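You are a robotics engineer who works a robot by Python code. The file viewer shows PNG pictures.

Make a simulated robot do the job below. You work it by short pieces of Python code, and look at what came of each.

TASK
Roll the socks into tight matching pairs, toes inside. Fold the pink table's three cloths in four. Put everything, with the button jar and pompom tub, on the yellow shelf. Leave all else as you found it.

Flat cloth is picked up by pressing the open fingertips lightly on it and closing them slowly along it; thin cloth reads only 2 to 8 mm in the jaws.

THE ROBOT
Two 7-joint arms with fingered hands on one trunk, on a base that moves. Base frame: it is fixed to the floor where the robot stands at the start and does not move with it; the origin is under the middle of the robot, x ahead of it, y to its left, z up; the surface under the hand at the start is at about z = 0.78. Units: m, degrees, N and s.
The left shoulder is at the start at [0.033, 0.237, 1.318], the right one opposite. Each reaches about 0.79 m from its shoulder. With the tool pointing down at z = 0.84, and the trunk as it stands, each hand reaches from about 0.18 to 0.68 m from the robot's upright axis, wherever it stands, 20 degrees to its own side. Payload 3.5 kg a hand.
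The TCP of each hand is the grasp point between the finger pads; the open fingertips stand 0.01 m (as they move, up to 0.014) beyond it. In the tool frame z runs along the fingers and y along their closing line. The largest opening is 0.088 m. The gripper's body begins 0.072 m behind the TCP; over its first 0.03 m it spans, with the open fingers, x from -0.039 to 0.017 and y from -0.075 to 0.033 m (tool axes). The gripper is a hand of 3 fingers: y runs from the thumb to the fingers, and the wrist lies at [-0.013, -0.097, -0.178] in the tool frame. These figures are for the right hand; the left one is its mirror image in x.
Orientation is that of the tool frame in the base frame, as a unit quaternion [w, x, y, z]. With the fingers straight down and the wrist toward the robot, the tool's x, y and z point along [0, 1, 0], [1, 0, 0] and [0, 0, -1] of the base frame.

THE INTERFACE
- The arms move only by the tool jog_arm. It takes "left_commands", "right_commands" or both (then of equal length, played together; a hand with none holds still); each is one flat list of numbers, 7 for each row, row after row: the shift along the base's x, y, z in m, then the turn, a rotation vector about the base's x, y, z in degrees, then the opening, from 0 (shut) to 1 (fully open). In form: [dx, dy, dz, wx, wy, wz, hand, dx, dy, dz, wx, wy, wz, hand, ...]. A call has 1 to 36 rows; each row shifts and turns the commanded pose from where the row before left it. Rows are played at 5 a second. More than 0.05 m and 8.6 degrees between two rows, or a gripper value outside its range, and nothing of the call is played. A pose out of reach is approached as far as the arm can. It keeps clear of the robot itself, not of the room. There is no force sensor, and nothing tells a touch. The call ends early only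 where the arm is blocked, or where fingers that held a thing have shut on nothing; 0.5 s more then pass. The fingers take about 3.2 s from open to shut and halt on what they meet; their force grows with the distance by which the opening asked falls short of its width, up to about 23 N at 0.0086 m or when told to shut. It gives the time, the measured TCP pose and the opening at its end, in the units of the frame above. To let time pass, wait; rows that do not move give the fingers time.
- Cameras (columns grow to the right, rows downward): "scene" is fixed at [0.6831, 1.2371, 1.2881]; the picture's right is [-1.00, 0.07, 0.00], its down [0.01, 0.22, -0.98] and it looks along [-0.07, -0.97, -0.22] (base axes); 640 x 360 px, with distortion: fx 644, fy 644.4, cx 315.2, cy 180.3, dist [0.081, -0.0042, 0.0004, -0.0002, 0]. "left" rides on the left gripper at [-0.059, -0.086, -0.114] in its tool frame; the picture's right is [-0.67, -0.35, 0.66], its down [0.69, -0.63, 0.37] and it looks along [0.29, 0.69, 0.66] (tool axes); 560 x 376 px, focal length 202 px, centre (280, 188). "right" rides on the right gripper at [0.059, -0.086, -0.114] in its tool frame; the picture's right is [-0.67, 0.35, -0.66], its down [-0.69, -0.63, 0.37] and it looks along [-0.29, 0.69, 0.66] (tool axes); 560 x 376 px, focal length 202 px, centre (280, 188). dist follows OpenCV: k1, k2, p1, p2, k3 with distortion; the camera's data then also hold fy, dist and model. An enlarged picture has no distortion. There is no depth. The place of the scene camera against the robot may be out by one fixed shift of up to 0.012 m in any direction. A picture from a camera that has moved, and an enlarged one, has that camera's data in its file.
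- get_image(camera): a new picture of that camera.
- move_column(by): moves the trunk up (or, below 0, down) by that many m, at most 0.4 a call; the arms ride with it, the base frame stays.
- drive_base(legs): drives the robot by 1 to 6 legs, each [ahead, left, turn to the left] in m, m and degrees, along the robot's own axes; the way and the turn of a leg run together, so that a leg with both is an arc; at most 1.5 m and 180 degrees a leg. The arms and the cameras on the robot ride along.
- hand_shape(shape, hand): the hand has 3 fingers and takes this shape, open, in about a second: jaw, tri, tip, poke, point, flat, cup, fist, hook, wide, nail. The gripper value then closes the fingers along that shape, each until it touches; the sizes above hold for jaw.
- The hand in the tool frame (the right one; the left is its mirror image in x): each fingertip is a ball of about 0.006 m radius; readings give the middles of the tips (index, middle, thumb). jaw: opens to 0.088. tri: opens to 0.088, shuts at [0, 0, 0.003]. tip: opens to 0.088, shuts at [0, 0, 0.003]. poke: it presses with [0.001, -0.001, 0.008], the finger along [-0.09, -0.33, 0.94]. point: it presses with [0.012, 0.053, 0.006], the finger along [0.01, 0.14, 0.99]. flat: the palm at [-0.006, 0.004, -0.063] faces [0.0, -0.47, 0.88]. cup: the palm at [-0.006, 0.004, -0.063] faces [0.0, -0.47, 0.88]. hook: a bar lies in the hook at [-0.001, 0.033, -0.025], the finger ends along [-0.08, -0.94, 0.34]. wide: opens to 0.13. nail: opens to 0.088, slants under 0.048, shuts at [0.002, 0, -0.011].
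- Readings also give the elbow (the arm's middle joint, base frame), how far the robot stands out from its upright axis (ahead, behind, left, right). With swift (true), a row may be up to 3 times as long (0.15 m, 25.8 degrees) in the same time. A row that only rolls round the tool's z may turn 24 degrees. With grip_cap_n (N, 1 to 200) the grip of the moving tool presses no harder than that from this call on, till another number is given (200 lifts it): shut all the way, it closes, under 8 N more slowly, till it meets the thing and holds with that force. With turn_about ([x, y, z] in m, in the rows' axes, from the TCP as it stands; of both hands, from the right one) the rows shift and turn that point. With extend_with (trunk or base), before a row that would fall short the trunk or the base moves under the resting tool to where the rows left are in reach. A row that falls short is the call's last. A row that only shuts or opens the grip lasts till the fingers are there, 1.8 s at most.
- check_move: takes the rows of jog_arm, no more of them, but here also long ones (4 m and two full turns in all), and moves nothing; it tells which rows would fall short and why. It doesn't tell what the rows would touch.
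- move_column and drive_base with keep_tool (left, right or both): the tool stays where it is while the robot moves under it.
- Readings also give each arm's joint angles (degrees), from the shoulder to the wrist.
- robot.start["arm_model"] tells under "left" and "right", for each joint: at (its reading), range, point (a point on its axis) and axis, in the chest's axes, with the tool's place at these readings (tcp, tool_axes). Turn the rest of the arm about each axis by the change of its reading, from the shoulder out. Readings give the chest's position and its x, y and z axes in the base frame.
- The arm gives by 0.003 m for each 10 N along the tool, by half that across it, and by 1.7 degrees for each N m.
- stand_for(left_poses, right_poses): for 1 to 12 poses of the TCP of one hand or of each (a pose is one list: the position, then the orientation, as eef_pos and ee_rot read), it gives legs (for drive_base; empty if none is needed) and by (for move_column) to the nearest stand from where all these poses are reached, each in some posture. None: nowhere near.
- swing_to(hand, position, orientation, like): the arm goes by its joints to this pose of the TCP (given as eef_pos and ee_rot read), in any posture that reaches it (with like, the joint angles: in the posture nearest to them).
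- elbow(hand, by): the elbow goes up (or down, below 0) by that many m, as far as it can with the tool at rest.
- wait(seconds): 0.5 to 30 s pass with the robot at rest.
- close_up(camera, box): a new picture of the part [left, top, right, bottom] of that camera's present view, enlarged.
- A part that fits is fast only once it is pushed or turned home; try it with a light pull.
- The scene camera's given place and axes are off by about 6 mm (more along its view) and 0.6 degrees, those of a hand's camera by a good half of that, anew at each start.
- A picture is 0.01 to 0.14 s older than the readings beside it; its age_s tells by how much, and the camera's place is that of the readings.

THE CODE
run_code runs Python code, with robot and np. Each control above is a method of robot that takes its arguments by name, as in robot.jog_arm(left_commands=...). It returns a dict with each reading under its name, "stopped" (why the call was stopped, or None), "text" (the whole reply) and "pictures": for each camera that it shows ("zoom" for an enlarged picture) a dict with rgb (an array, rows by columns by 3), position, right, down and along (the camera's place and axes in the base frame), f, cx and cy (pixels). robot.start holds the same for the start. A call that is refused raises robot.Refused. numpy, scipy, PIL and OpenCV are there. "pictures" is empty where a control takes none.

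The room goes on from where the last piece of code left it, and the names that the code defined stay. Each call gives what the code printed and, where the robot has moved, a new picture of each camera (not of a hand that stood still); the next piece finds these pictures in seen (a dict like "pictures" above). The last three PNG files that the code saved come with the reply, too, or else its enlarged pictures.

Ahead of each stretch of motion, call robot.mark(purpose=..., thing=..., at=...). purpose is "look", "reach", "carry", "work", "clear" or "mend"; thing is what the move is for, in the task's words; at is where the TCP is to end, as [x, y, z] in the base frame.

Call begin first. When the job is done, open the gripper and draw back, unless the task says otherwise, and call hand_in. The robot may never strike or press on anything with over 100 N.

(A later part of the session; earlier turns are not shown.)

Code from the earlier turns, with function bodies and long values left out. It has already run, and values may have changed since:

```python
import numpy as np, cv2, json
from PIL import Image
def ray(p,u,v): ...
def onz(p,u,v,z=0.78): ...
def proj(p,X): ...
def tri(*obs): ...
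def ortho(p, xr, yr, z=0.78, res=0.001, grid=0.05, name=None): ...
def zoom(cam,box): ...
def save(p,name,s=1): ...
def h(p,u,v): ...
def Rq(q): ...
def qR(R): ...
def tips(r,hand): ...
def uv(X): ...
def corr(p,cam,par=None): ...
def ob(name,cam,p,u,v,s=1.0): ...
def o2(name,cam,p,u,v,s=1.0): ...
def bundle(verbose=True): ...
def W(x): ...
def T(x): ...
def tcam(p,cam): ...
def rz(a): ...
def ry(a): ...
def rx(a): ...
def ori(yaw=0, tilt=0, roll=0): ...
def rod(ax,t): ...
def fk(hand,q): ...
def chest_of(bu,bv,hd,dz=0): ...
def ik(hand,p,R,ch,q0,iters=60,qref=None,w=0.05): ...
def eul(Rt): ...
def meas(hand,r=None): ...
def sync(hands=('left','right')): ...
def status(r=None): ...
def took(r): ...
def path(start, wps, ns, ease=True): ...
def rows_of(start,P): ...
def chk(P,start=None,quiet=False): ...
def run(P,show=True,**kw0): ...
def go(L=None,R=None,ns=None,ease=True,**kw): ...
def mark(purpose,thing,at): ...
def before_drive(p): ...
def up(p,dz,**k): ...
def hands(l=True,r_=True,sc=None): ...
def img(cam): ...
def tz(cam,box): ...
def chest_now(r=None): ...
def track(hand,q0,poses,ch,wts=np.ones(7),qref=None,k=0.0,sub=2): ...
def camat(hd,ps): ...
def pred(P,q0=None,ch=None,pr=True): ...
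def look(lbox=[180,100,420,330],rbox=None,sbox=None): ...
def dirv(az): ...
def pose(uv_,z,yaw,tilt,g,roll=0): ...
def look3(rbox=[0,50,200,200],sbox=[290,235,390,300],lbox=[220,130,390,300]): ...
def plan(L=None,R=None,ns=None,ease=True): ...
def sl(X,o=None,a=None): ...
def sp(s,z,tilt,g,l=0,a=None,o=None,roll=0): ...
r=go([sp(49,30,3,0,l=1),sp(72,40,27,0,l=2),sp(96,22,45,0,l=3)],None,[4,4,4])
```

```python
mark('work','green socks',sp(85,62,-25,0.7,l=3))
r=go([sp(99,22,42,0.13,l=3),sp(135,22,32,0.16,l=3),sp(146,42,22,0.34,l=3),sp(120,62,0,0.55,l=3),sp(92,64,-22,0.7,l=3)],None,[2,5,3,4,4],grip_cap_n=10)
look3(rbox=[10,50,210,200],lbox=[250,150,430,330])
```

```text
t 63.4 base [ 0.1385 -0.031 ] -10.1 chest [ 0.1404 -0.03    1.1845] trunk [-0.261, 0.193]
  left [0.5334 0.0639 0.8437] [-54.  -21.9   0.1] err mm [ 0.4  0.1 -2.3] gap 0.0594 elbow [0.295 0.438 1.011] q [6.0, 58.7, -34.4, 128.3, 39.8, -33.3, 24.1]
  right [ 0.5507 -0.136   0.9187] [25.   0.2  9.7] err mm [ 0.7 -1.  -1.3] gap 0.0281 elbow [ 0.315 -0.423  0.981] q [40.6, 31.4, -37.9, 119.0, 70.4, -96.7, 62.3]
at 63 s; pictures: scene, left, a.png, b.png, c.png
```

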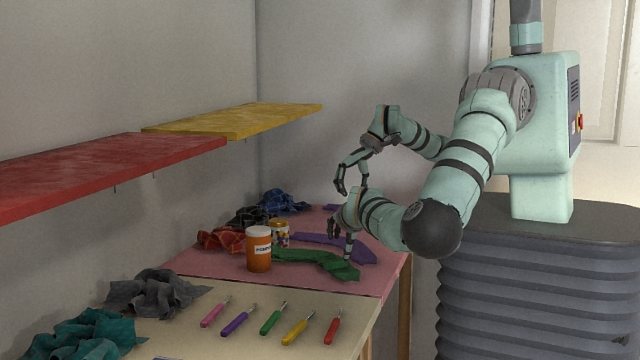

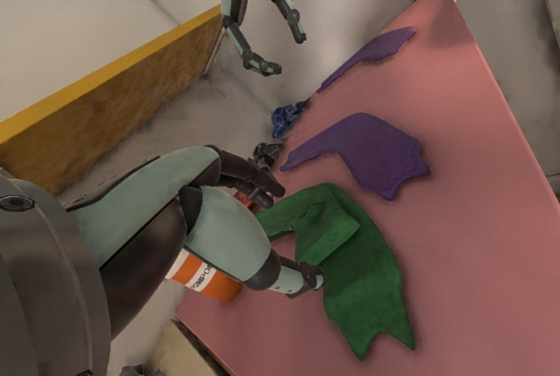

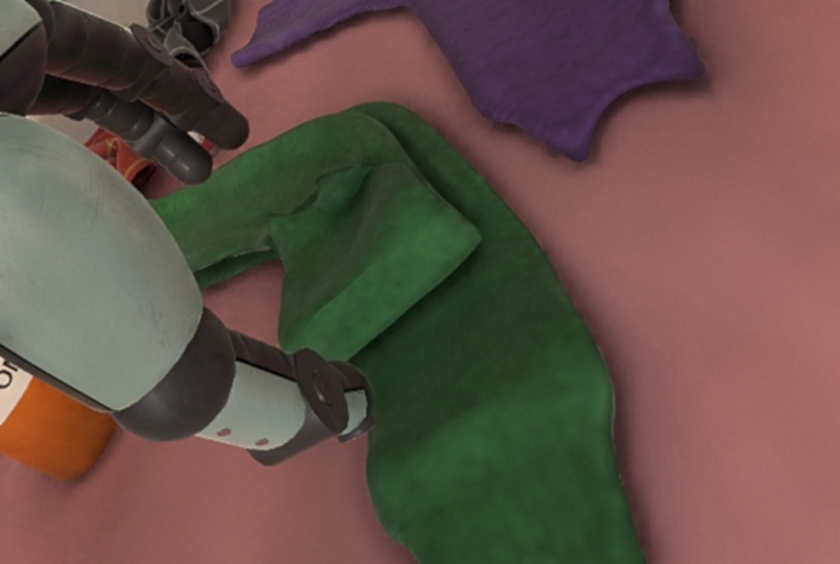

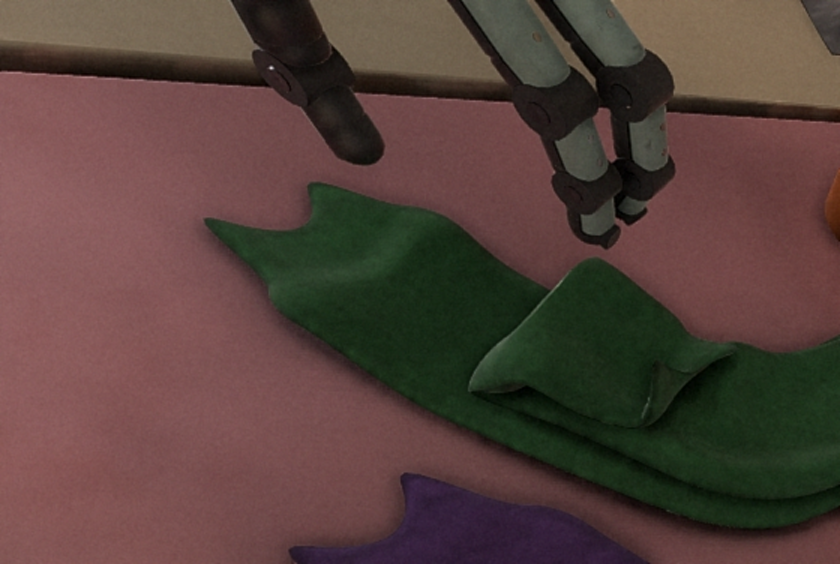

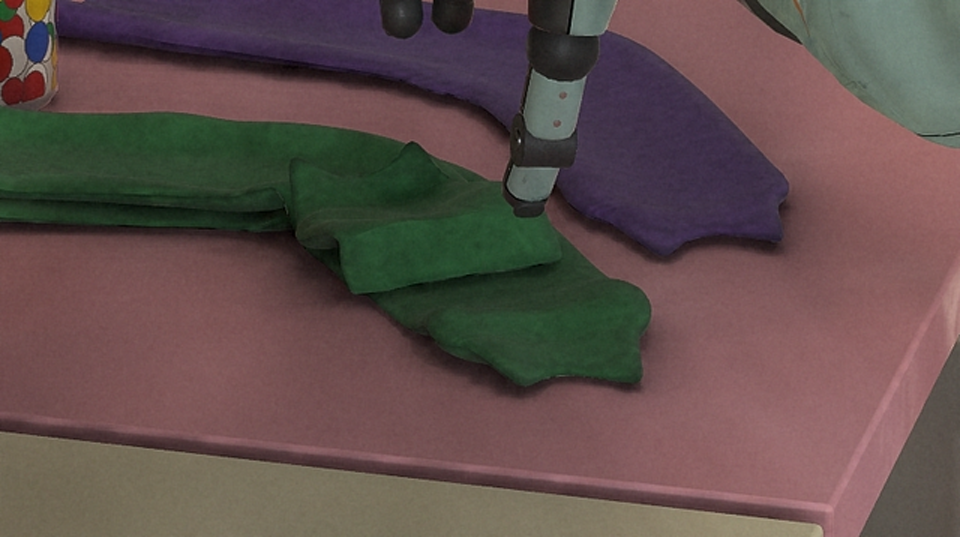

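```python
L_=tz('left',[260,170,460,376]); R_=tz('right',[40,70,220,200]); S_=tz('scene',[300,240,380,295])
save(L_,'a.png',2); save(R_,'b.png',2); save(S_,'c.png',2)
```

```text
at 63 s; pictures: a.png, b.png, c.png
```

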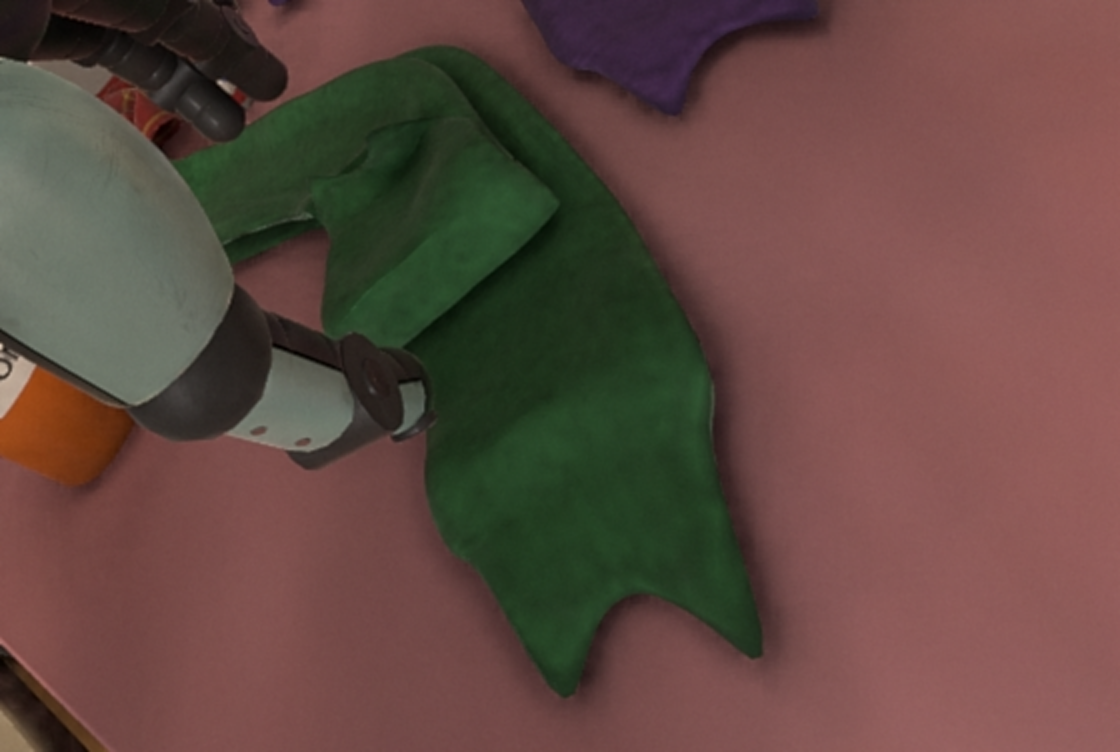

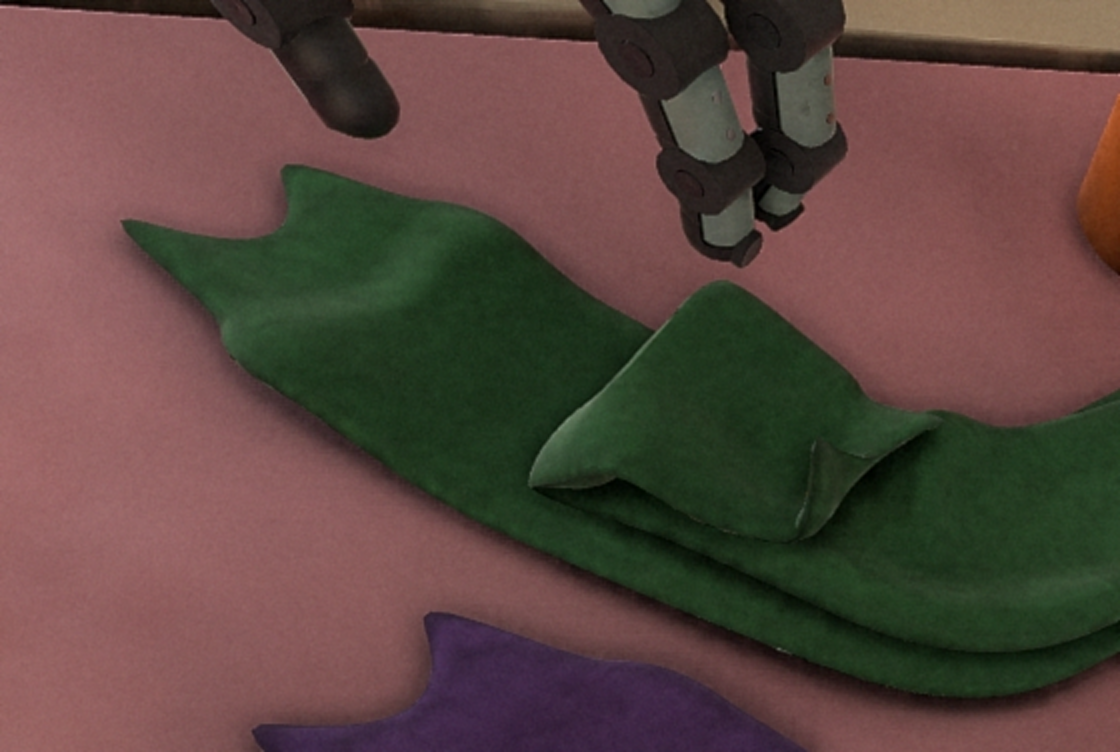

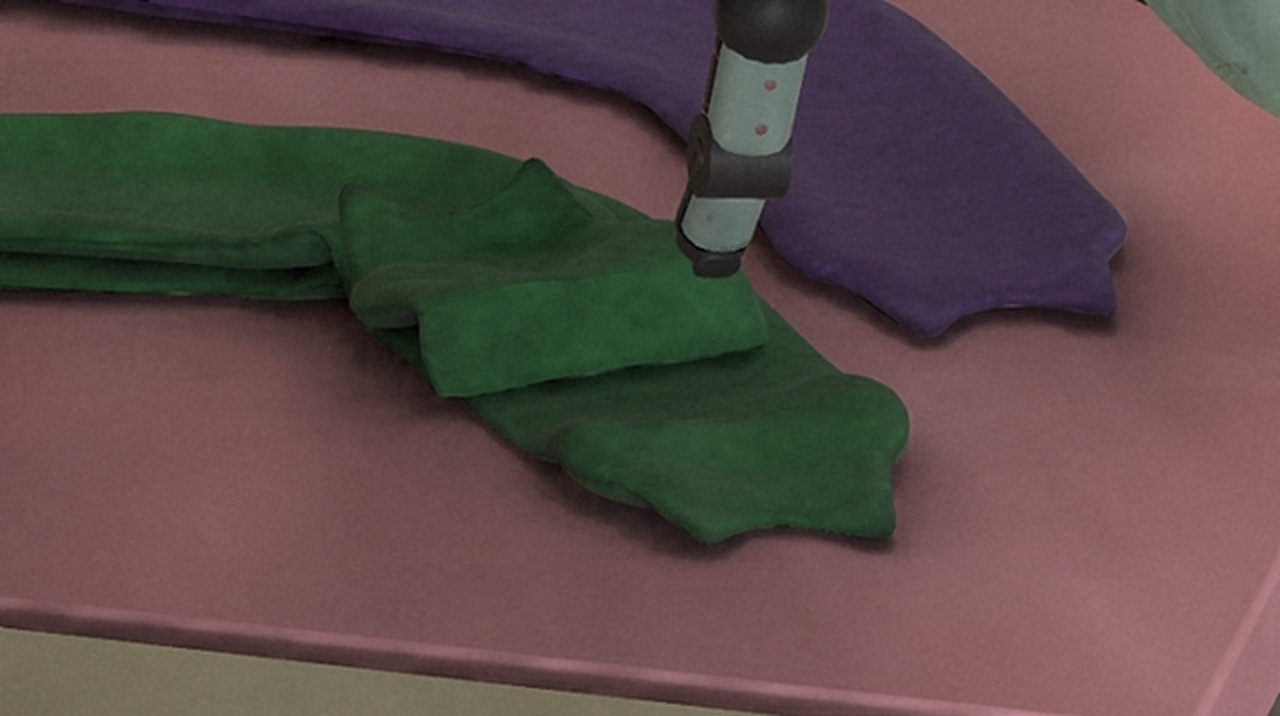

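```python
for n,obs in dict(tipR=[h(L_,757,658),h(R_,122,221),h(S_,892,536)],tipL=[h(L_,567,696),h(R_,287,168),h(S_,711,542)],notch=[h(L_,642,594),h(R_,268,236),h(S_,795,528)],
  foldR=[h(L_,558,205),h(R_,530,486),h(S_,765,345)],foldL=[h(R_,722,282),h(S_,420,310)],upL=[h(L_,313,182),h(R_,939,420),h(S_,344,186)],upR=[h(R_,818,440),h(S_,533,158)],ridgeL=[h(R_,480,212),h(S_,553,445)],ridgeR=[h(R_,222,325),h(S_,890,385)]).items():
    X,e=tri(*obs); print(n,X,sl(X),e)
ortho(tz('right',[0,40,290,230]),(0.42,0.78),(-0.1,0.2),z=0.792,res=0.0004,grid=0.02,name='c.png')
```

```text
tipR [0.48   0.1094 0.7854] [ 24. -13.   3.] [0.0008, 0.0003, 0.0006]
tipL [0.5077 0.1216 0.786 ] [30. 16.  4.] [0.0004, 0.0003, 0.0007]
notch [0.4983 0.1052 0.7836] [38. -1.  2.] [0.0001, 0.0015, 0.0016]
foldR [0.519  0.0333 0.788 ] [108. -26.   6.] [0.0005, 0.0003, 0.0002]
foldL [0.5708 0.0698 0.8016] [109.  37.  20.] [0.0002, 0.0002]
upL [0.5982 0.0207 0.8045] [165.  30.  23.] [0.001, 0.0003, 0.0008]
upR [0.5656 0.0159 0.8121] [150.   1.  30.] [0.0004, 0.0004]
ridgeL [0.537  0.1031 0.792 ] [63. 29. 10.] [0.0018, 0.0018]
ridgeR [0.4865 0.0726 0.7972] [ 58. -29.  15.] [0.0016, 0.0016]
at 63 s; pictures: c.png
```

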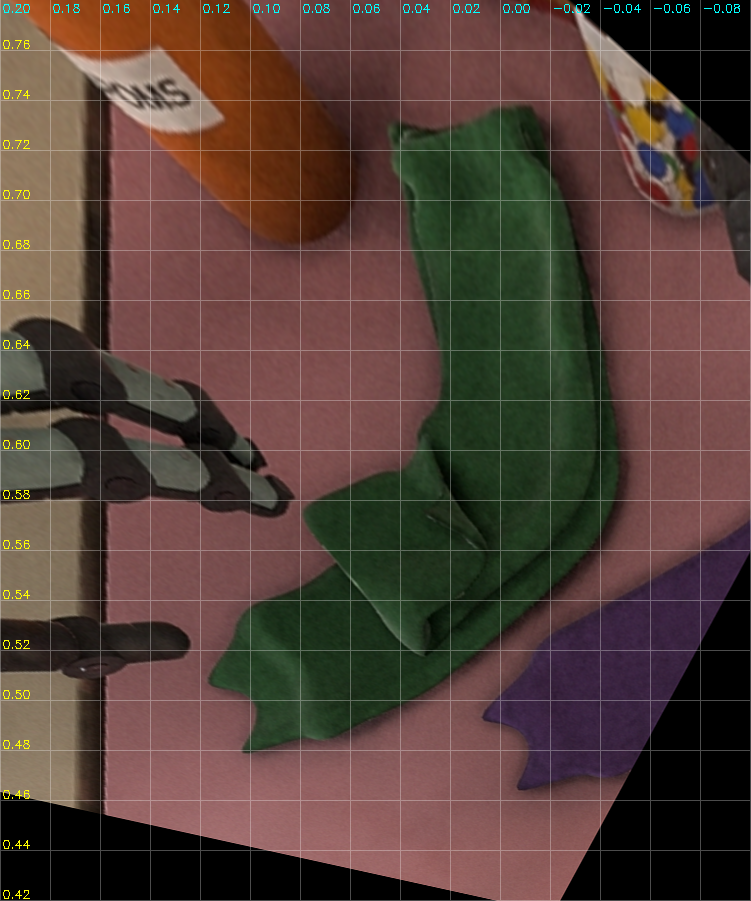

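```python
mark('mend','green socks',sp(152,30,32,0,l=7))
go([sp(56,34,-10,0.30,l=0),sp(52.5,7.5,-6,0.29,l=-0.5)],None,[7,4],show=False,grip_cap_n=10)
r=go([sp(64,8,-16,0,l=0)],None,[5],ease=False,grip_cap_n=10); print(r['left_fingertips'])
r=go([sp(68,30,-3,0,l=1),sp(84,46,7,0,l=3)],None,[3,2])
look3(rbox=[10,50,210,200])
```

```text
t 67.6 base [ 0.1385 -0.031 ] -10.1 chest [ 0.14   -0.03    1.1845] trunk [-0.261, 0.193]
  left [0.5139 0.0839 0.789 ] [-54.3 -16.    0.3] err mm [-0.2 -0.8 -1. ] gap 0.0111 elbow [0.284 0.438 1.006] q [3.8, 58.2, -38.5, 123.4, 37.7, -31.6, 21.0]
  right [ 0.5505 -0.1361  0.9188] [25.   0.2  9.7] err mm [ 0.5 -1.1 -1.2] gap 0.0281 elbow [ 0.315 -0.423  0.981] q [40.6, 31.4, -37.9, 118.9, 70.4, -96.7, 62.3]
[[-0.0045, 0.0082, 0.002], [0.0084, 0.0094, 0.0022], [-0.0013, -0.0046, -0.0003]]
t 69.2 base [ 0.1385 -0.031 ] -10.1 chest [ 0.1405 -0.03    1.1845] trunk [-0.261, 0.193]
  left [0.5282 0.0696 0.8266] [-54.    6.8   0.4] err mm [-0.1 -0.7 -1.4] gap 0.0062 elbow [0.384 0.403 1.025] q [27.8, 57.0, -46.0, 126.3, 64.0, -74.6, 41.7]
  right [ 0.5502 -0.1359  0.9189] [25.   0.2  9.7] err mm [ 0.2 -0.9 -1.1] gap 0.0281 elbow [ 0.315 -0.423  0.98 ] q [40.6, 31.4, -37.9, 119.1, 70.4, -96.8, 62.4]
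at 69 s; pictures: scene, left, a.png, b.png, c.png
```

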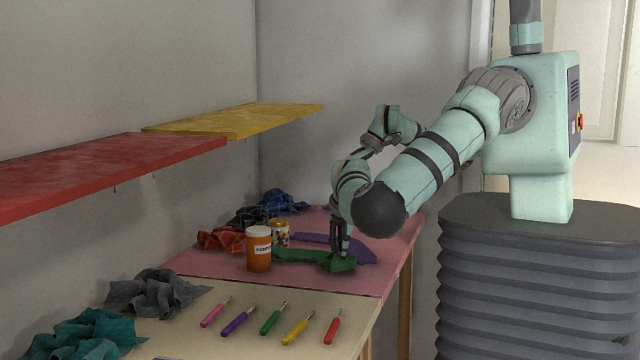

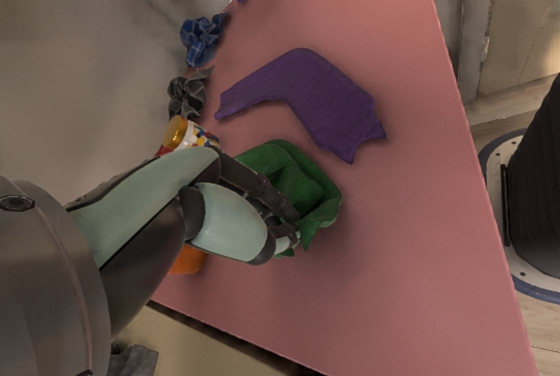

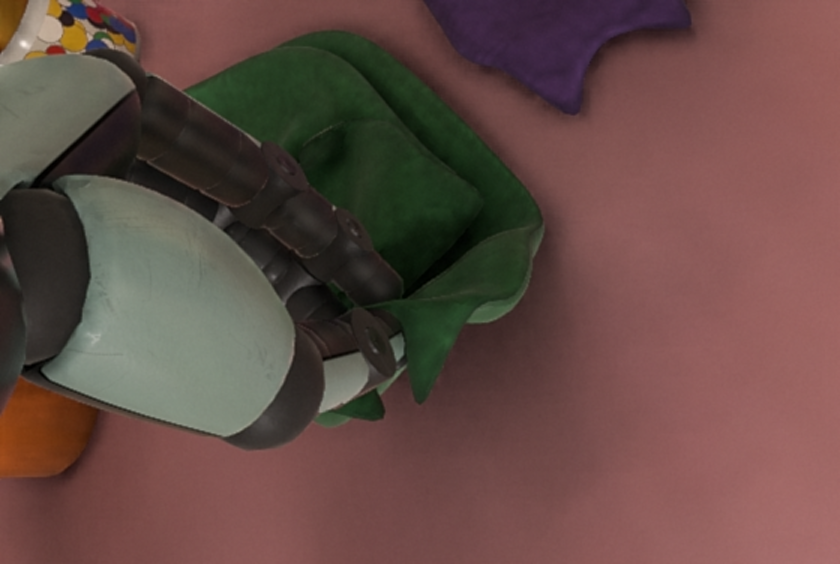

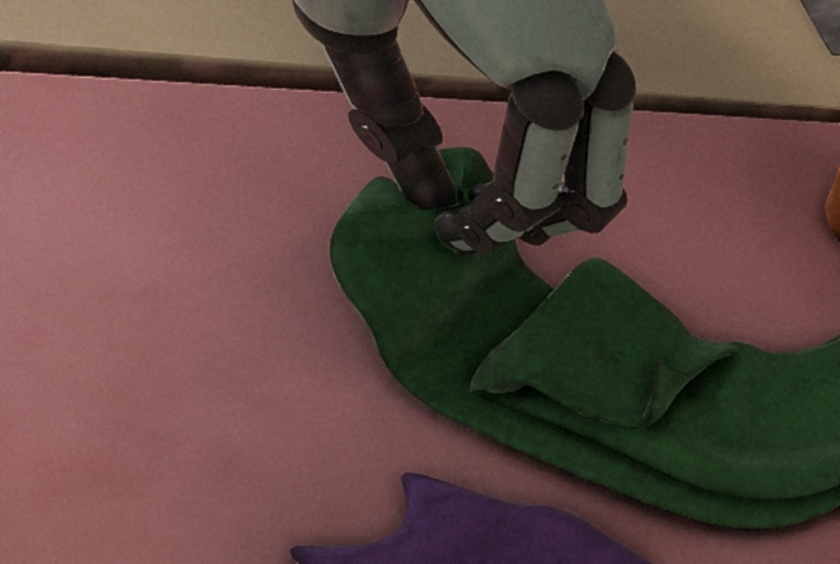

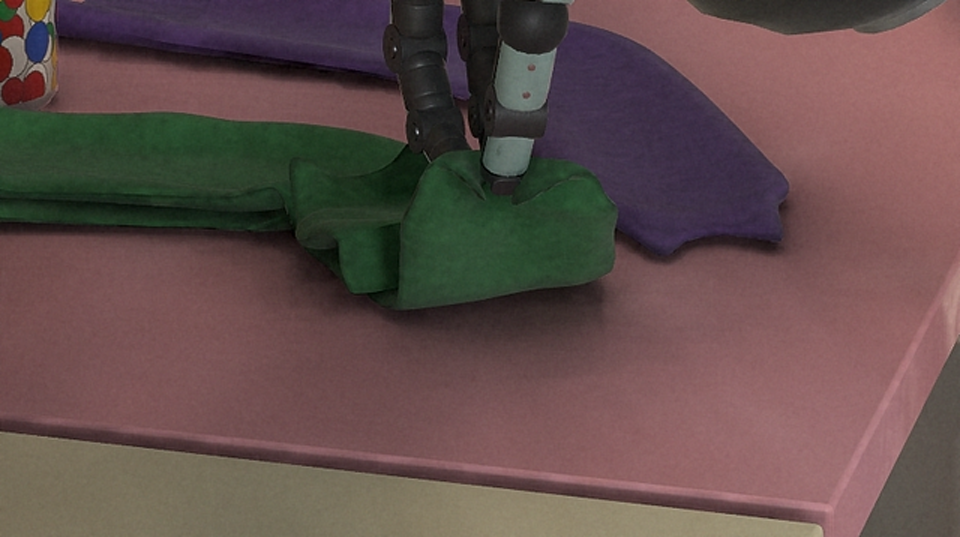

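```python
r=go([sp(118,50,24,0,l=5),sp(147,33,42,0,l=7)],None,[3,4])
look3(rbox=[30,60,230,210])
```

```text
t 71.9 base [ 0.1385 -0.031 ] -10.1 chest [ 0.1414 -0.031   1.1845] trunk [-0.261, 0.193]
  left [0.5693 0.0212 0.812 ] [-54.1  41.8   0.2] err mm [ 0.7 -0.5 -3. ] gap 0.0035 elbow [0.497 0.255 1.048] q [58.8, 35.1, -64.3, 90.3, 99.0, -109.3, 54.1]
  right [ 0.5506 -0.1367  0.9186] [25.   0.2  9.8] err mm [ 0.6 -1.7 -1.4] gap 0.0281 elbow [ 0.315 -0.423  0.98 ] q [40.5, 31.4, -37.9, 119.2, 70.3, -96.8, 62.5]
at 72 s; pictures: scene, left, a.png, b.png, c.png
```

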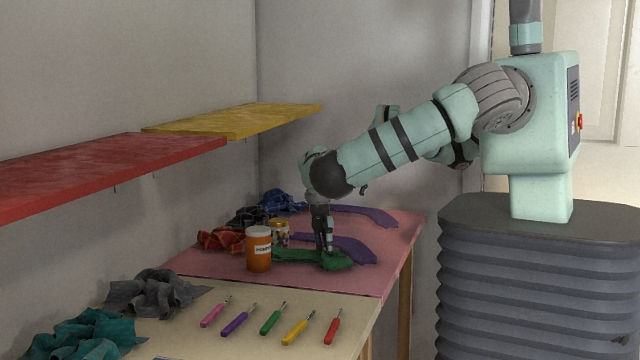

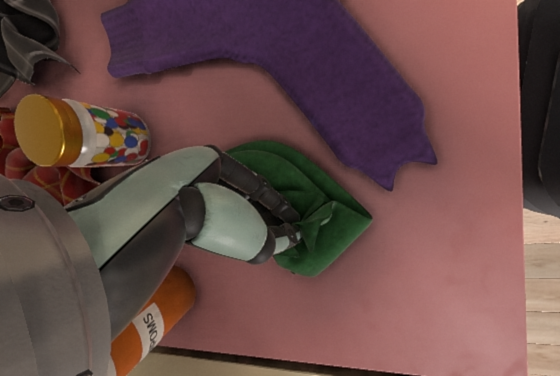

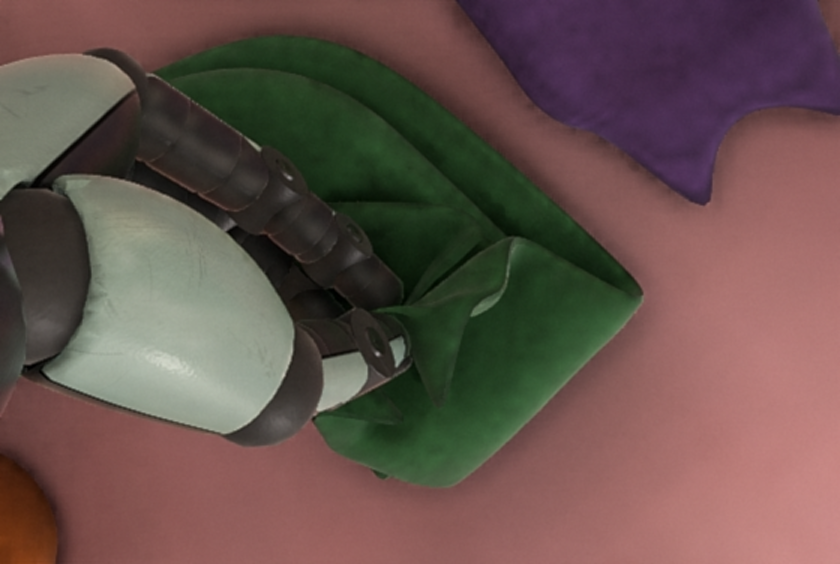

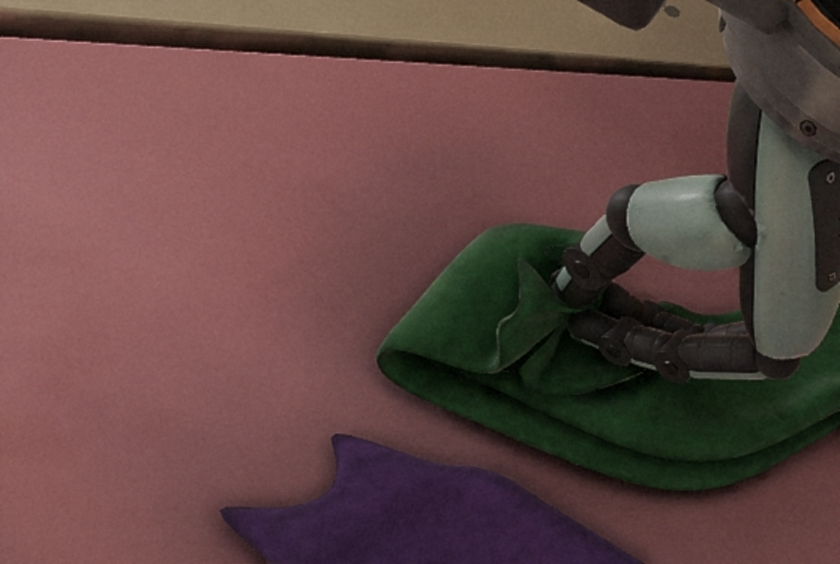

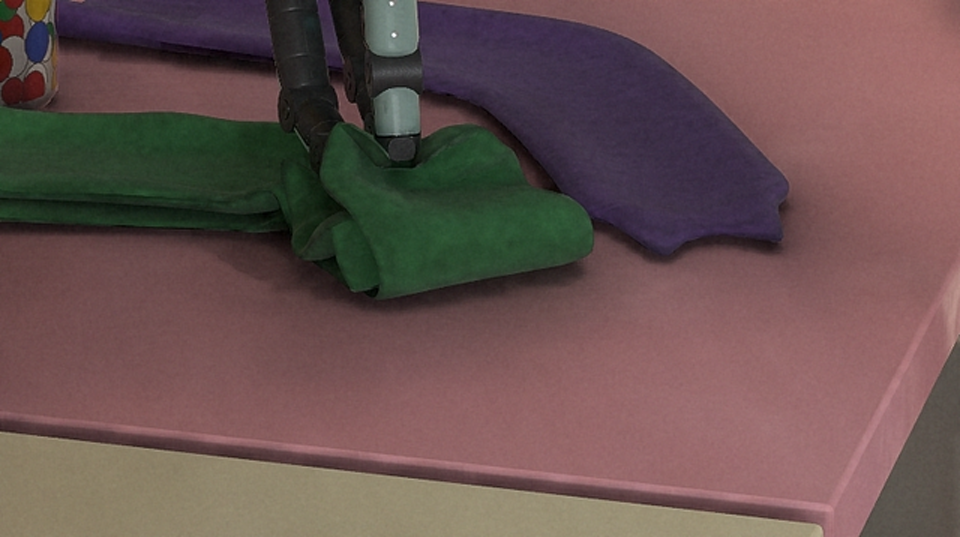

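```python
mark('work','green socks',sp(172,30,30,0.14,l=8))
r=go([sp(156,32,40,0.0,l=7),sp(161,32,38,0.14,l=7),sp(176,31,30,0.14,l=8)],None,[2,2,3],grip_cap_n=10)
look3(rbox=[30,60,230,210])
```

```text
t 73.9 base [ 0.1385 -0.031 ] -10.1 chest [ 0.1414 -0.0309  1.1845] trunk [-0.261, 0.193]
  left [ 0.5869 -0.0016  0.8108] [-54.1  29.7  -0. ] err mm [ 0.5 -0.4 -2.2] gap 0.0132 elbow [0.483 0.267 1.03 ] q [53.8, 35.3, -58.1, 93.8, 87.0, -99.9, 48.5]
  right [ 0.5506 -0.1366  0.9186] [25.   0.2  9.8] err mm [ 0.6 -1.6 -1.4] gap 0.0281 elbow [ 0.315 -0.423  0.98 ] q [40.5, 31.4, -37.9, 119.2, 70.3, -96.8, 62.5]
at 74 s; pictures: scene, left, a.png, b.png, c.png
```

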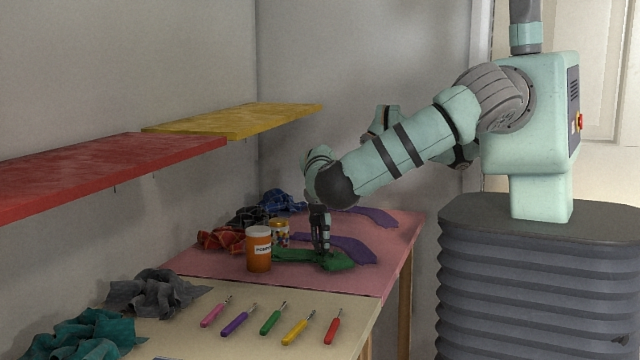

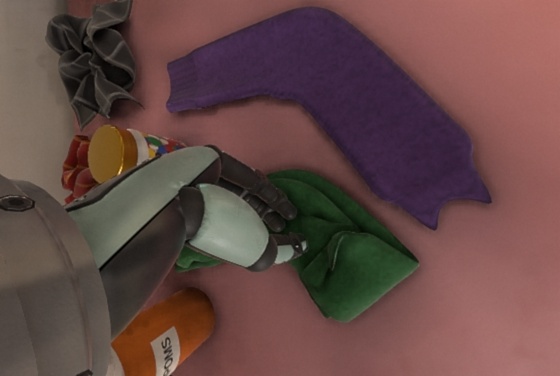

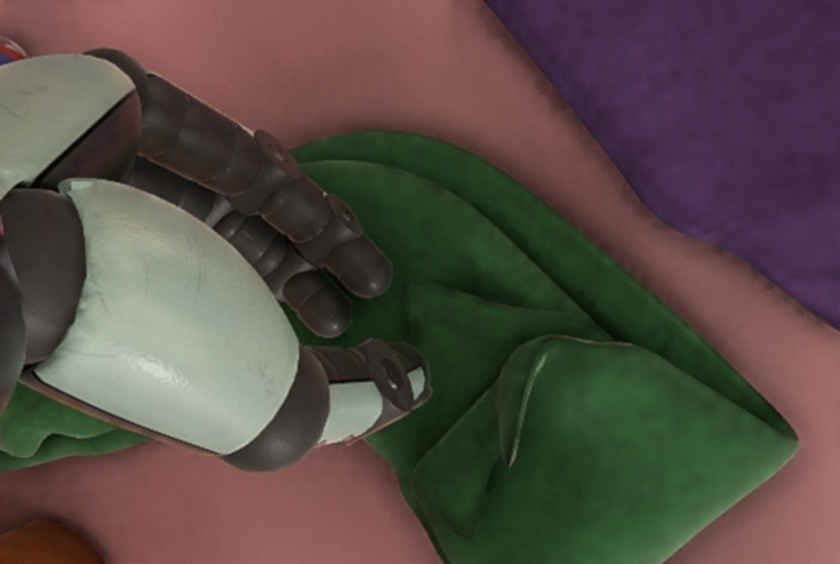

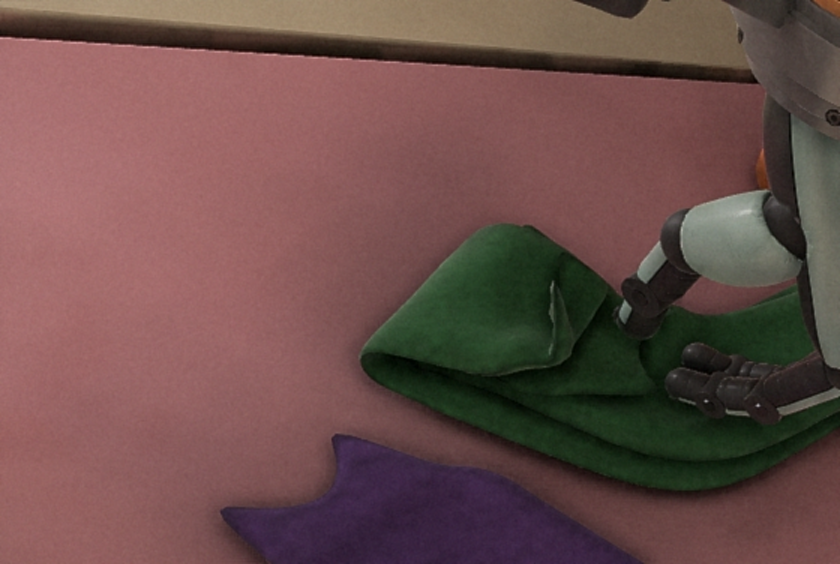

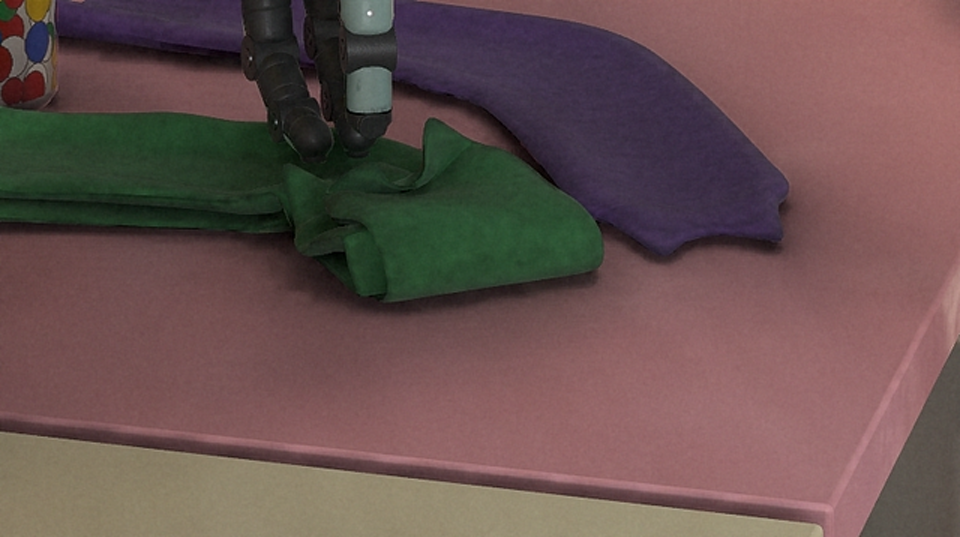

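```python
import os,time
print(os.cpu_count())
class Strips:
    def __init__(s,paths,Lg=0.0118,mu=0.8,mut=0.45,muf=1.2,ds=0.005):
        s.ds=ds; s.x=np.concatenate(paths).astype(float); s.v=np.zeros_like(s.x); s.n=[len(p) for p in paths]
        s.id=np.concatenate([np.full(n,i) for i,n in enumerate(s.n)]); N=len(s.x)
        s.seg=np.array([i for i in range(N-1) if s.id[i]==s.id[i+1]]); s.segm=np.zeros(N-1); s.segm[s.seg]=1
        s.bm=s.segm[:-1]*s.segm[1:]
        s.B=9.81*Lg**3; s.mu=mu; s.mut=mut; s.muf=muf; s.dt=3e-4; s.caps=None; s.t0=0.0045; s.t1=0.0022
    def copy(s):
        import copy; return copy.deepcopy(s)
    def pairs(s):
        m=(s.x[s.seg]+s.x[s.seg+1])/2; D=np.linalg.norm(s.x[:,None]-m[None],axis=2)
        i,j=np.nonzero(D<0.0095); j=s.seg[j]; k=(s.id[i]!=s.id[j])|(i<j-1)|(i>j+2)
        s.pi,s.pj=i[k],j[k]
    def step(s,n,capf=None):
        x,v,dt,ds=s.x,s.v,s.dt,s.ds; N=len(x); old=None
        for it in range(n):
            if it%15==0: s.pairs()
            a=np.zeros_like(x); a[:,1]=-9.81
            e=x[1:]-x[:-1]; l=np.hypot(e[:,0],e[:,1])+1e-12; t=e/l[:,None]
            dv=v[1:]-v[:-1]; f=((3.5e6*(l-ds)+250*(dv*t).sum(1))*s.segm)[:,None]*t; a[:-1]+=f; a[1:]-=f
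            th=np.arctan2(t[:-1,0]*t[1:,1]-t[:-1,1]*t[1:,0],(t[:-1]*t[1:]).sum(1)); nr=np.stack([-t[:,1],t[:,0]],1)/l[:,None]
            om=(dv*nr).sum(1); M=s.B/ds**2*(th+0.003*(om[1:]-om[:-1]))*s.bm
            q=np.zeros(N-1); q[1:]-=M; q[:-1]+=M; f=q[:,None]*nr; a[1:]+=f; a[:-1]-=f
            a-=4*v
            i,j=s.pi,s.pj
            w=((x[i]-x[j])*t[j]).sum(1)/l[j]; ok=(w>-0.15)&(w<1.15); w=np.clip(w,0,1)
            dd=x[i]-x[j]-w[:,None]*e[j]; dl=np.hypot(dd[:,0],dd[:,1])+1e-9; ok&=dl<s.t0
            i,j,w,dl=i[ok],j[ok],w[ok],dl[ok]; nn=dd[ok]/dl[:,None]
            def add(A,f):
                for c in (0,1): A[:,c]+=np.bincount(i,f[:,c],N)-np.bincount(j,f[:,c]*(1-w),N)-np.bincount(j+1,f[:,c]*w,N)
            vr=v[i]-(1-w)[:,None]*v[j]-w[:,None]*v[j+1]
            fn=np.maximum(1.2e4*(s.t0-dl)+1.0e6*np.maximum(s.t1-dl,0)-40*(vr*nn).sum(1),0); add(a,fn[:,None]*nn)
            ft=np.maximum(3e4*np.maximum(s.t0/2-x[:,1],0)+2e6*np.maximum(s.t1/2-x[:,1],0)-80*v[:,1]*(x[:,1]<s.t0/2),0); a[:,1]+=ft
            fr=[]
            if capf is not None:
                C=capf(it/n); C1=capf((it+1)/n); CV=(C1-C)/dt
                A_=C[:,0]; E=C[:,1]-A_; ww=np.clip(((x[:,None]-A_)*E).sum(2)/(E*E).sum(1),0,1); D=x[:,None]-A_-ww[...,None]*E; Dl=np.hypot(D[...,0],D[...,1])
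                k=Dl.argmin(1); ii=np.nonzero(Dl.min(1)<0.0075)[0]; k=k[ii]
                if len(ii):
                    n2=D[ii,k]/Dl[ii,k][:,None]; f2=1.5e6*(0.0075-Dl[ii,k]); a[ii]+=f2[:,None]*n2
                    fr=(ii,n2,f2,CV[k,0]+ww[ii,k][:,None]*(CV[k,1]-CV[k,0]))
            v+=a*dt
            tt=np.stack([-nn[:,1],nn[:,0]],1); acc=np.zeros(len(i)); acct=np.zeros(N)
            for rep in range(3):
                vr=((v[i]-(1-w)[:,None]*v[j]-w[:,None]*v[j+1])*tt).sum(1); na=np.clip(acc-0.22*vr,-s.mu*fn*dt,s.mu*fn*dt); add(v,(na-acc)[:,None]*tt); acc=na
                na=np.clip(acct-v[:,0],-s.mut*ft*dt,s.mut*ft*dt); v[:,0]+=na-acct; acct=na
            if len(fr):
                ii,n2,f2,cv=fr; t2=np.stack([-n2[:,1],n2[:,0]],1); v[ii]+=np.clip(-((v[ii]-cv)*t2).sum(1),-s.muf*f2*dt,s.muf*f2*dt)[:,None]*t2
            x+=v*dt
        if capf is not None: s.caps=capf(1.0)
        return s
    def turns(s):
        out=[]
        for k in range(len(s.n)):
            e=np.diff(s.x[s.id==k],axis=0); an=np.unwrap(np.arctan2(e[:,1],e[:,0])); out.append(round(np.degrees(an[-1]-an[0])))
        return out
def hand2d(S,Z,tilt,g):
    hg=0.044*g; k=g
    F=np.array([[hg+0.006,0.003],[hg+0.013,-0.009],[hg+0.022-0.012*k,-0.032],[0.026,-0.075]])
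    Th=np.array([[-hg-0.006,0.002],[-hg-0.014+0.02*k,-0.014],[-hg-0.024+0.033*k,-0.042],[-0.028,-0.075]])
    c,s_=np.cos(np.radians(tilt)),np.sin(np.radians(tilt)); out=[]
    for Q in (F,Th):
        Pn=np.stack([S/1000+Q[:,0]*c-Q[:,1]*s_,Z/1000-Q[:,0]*s_-Q[:,1]*c],1); out+=[[Pn[i],Pn[i+1]] for i in range(3)]
    return np.array(out)
def simmove(sm,a_,b_,Tt):
    a_=np.array(a_,float); b_=np.array(b_,float); n=int(Tt/sm.dt); K=12
    Cs=np.array([hand2d(*(a_+(b_-a_)*k/K)) for k in range(K+1)])
    def cf(f):
        u_=min(f*K,K-1e-9); k=int(u_); return Cs[k]+(Cs[k+1]-Cs[k])*(u_-k)
    return sm.step(n,cf)
def draw(sm,x0=0.06,x1=0.26,txt='',sc=2000,H=0.085):
    im=np.full((int(H*sc),int((x1-x0)*sc),3),255,np.uint8); f=lambda p:(int((p[0]-x0)*sc),int((H-0.005-p[1])*sc))
    cv2.line(im,f((x0,0)),f((x1,0)),(0,0,0),1)
    for xx in np.arange(0,0.5,0.02): cv2.line(im,f((xx,0)),f((xx,-0.003)),(0,0,0),1)
    if sm.caps is not None:
        for A_,B_ in sm.caps: cv2.line(im,f(A_),f(B_),(170,170,170),int(0.012*sc))
    for k,col in zip(range(len(sm.n)),[(0,120,0),(200,60,0)]):
        pts=np.array([f(p) for p in sm.x[sm.id==k]]); cv2.polylines(im,[pts],False,col,3); cv2.circle(im,tuple(int(q) for q in pts[0]),4,(0,0,255),-1)
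    cv2.putText(im,txt+' '+str(sm.turns()),(3,12),0,0.4,(0,0,0),1); return im
def sheet(ims,name,cols=3):
    while len(ims)%cols: ims=ims+[ims[0]*0+255]
    Image.fromarray(np.vstack([np.hstack(ims[i:i+cols]) for i in range(0,len(ims),cols)])).save(name)
def resample(pts,n,ds=0.005):
    pts=np.array(pts,float)/1000; L=np.concatenate([[0],np.cumsum(np.linalg.norm(np.diff(pts,axis=0),axis=1))]); t=np.arange(n)*ds
    return np.stack([np.interp(t,L,pts[:,0]),np.interp(t,L,pts[:,1])],1)
lo=resample([(160,22),(112,27),(102,22),(98,14),(102,5),(110,2),(500,2)],66)
upp=resample([(165,13),(118,21),(110,19),(106,14),(110,8),(118,6.5),(500,6.5)],66)
t0=time.time(); sm0=Strips([lo,upp]); ims=[draw(sm0)]
for k in range(2): sm0.step(2000); ims.append(draw(sm0))
print(time.time()-t0); sheet(ims,'a.png')
```

```text
2
1.6685924530029297
at 74 s; pictures: a.png
```

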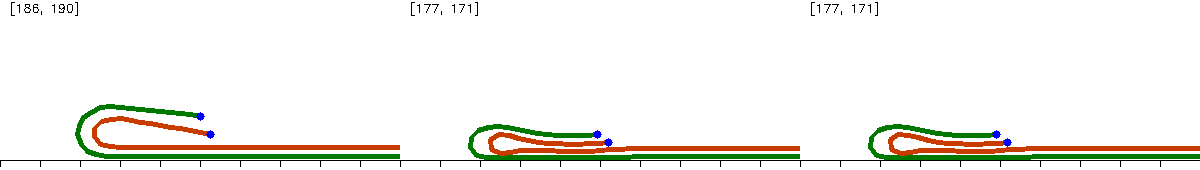

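```python
def mk(Lg=0.0135,t0=0.0065,mu=0.8):
    sm=Strips([lo+[0,0.001],upp+[0,0.002]],Lg=Lg,mu=mu); sm.t0=t0; sm.step(2000); return sm
def seq(sm,W_,x0=0.06,x1=0.26,settle=True,speed=1.0):
    sm=sm.copy(); ims=[]
    for a_,b_ in zip(W_[:-1],W_[1:]):
        Tt=max(np.hypot(b_[0]-a_[0],b_[1]-a_[1])/90,abs(b_[2]-a_[2])/90,abs(b_[3]-a_[3])/0.8,0.15)/speed
        simmove(sm,a_,b_,Tt); ims.append(draw(sm,x0,x1,str([round(float(q),2) for q in b_])))
    if settle:
        sm.caps=None; sm.step(2000); ims.append(draw(sm,x0,x1,'free'))
    return sm,ims
sm0=mk(); t0=time.time()
V1=[(132,45,-4,0.82),(132,15,-4,0.82),(116,17,-10,0.45),(101,19,-28,0.08),(110,25,5,0.08),(128,25,38,0.08),(137,24,25,0.3),(150,24,15,0.36),(152,50,10,0.4)]
s1,i1=seq(sm0,V1)
V2=[(132,45,-4,0.82),(132,15,-4,0.82),(116,17,-10,0.45),(101,19,-28,0.08),(110,25,5,0.08),(136,24,58,0.08),(139,27,58,0.2),(165,36,52,0.25),(170,55,40,0.4)]
s2,i2=seq(sm0,V2)
print(time.time()-t0); sheet(i1+i2,'a.png')
```

```text
10.591377019882202
at 74 s; pictures: a.png
```

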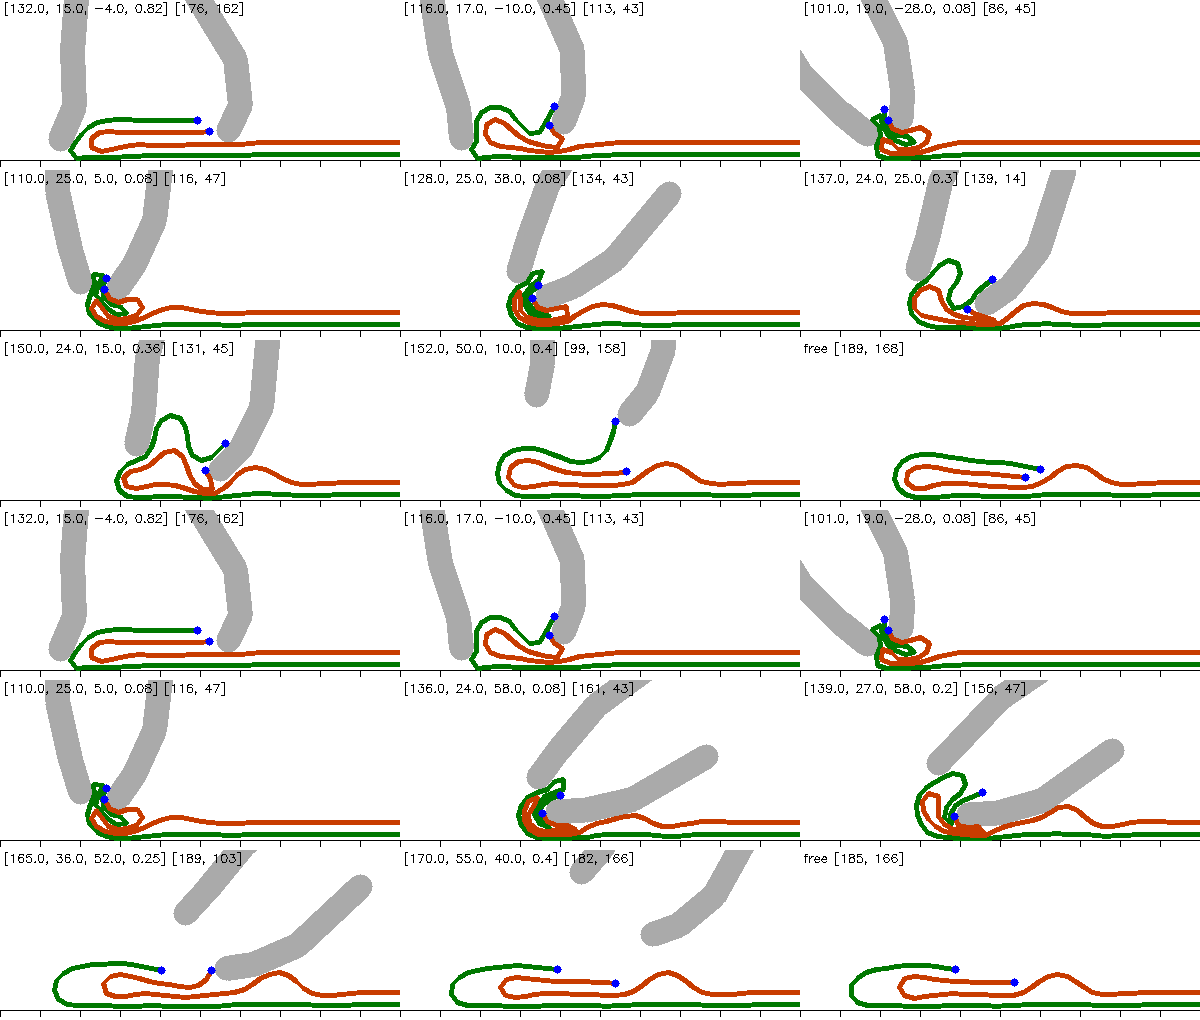

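```python
def spiral(turns,r0,t,xc=0.15):
    out=[]
    Rend=r0+2*t*turns+t
    for k in (1,0):
        ph=np.linspace(-2*np.pi*turns,0,200); r=r0+2*t*(ph+2*np.pi*turns)/(2*np.pi)+k*t
        pts=np.stack([xc*1000+r*np.sin(ph),Rend+3-r*np.cos(ph)],1); pts=np.vstack([pts,[600,pts[-1,1]]])
        out.append(resample(pts,66))
    return out
ims=[]
for tn,r0 in [(0.9,7),(1.1,7),(1.35,7),(1.6,7),(1.85,7),(2.1,7),(2.3,7),(2.3,11),(2.7,4)]:
    sm=Strips(spiral(tn,r0,5.5),Lg=0.0135); sm.t0=0.0065; a_=draw(sm,0.02,0.22,str((tn,r0))); sm.step(5000); ims+=[a_,draw(sm,0.02,0.22)]
sheet(ims,'a.png',4)
V3=[(105,50,-30,0.5),(104,24,-35,0.45),(106,18,-40,0.05),(112,42,-10,0.05),(145,56,25,0.05),(178,30,55,0.05),(182,32,50,0.2),(205,38,40,0.25),(208,60,30,0.4)]
s3,i3=seq(sm0,V3); sheet(i3,'b.png')
```

```text
at 74 s; pictures: a.png, b.png
```

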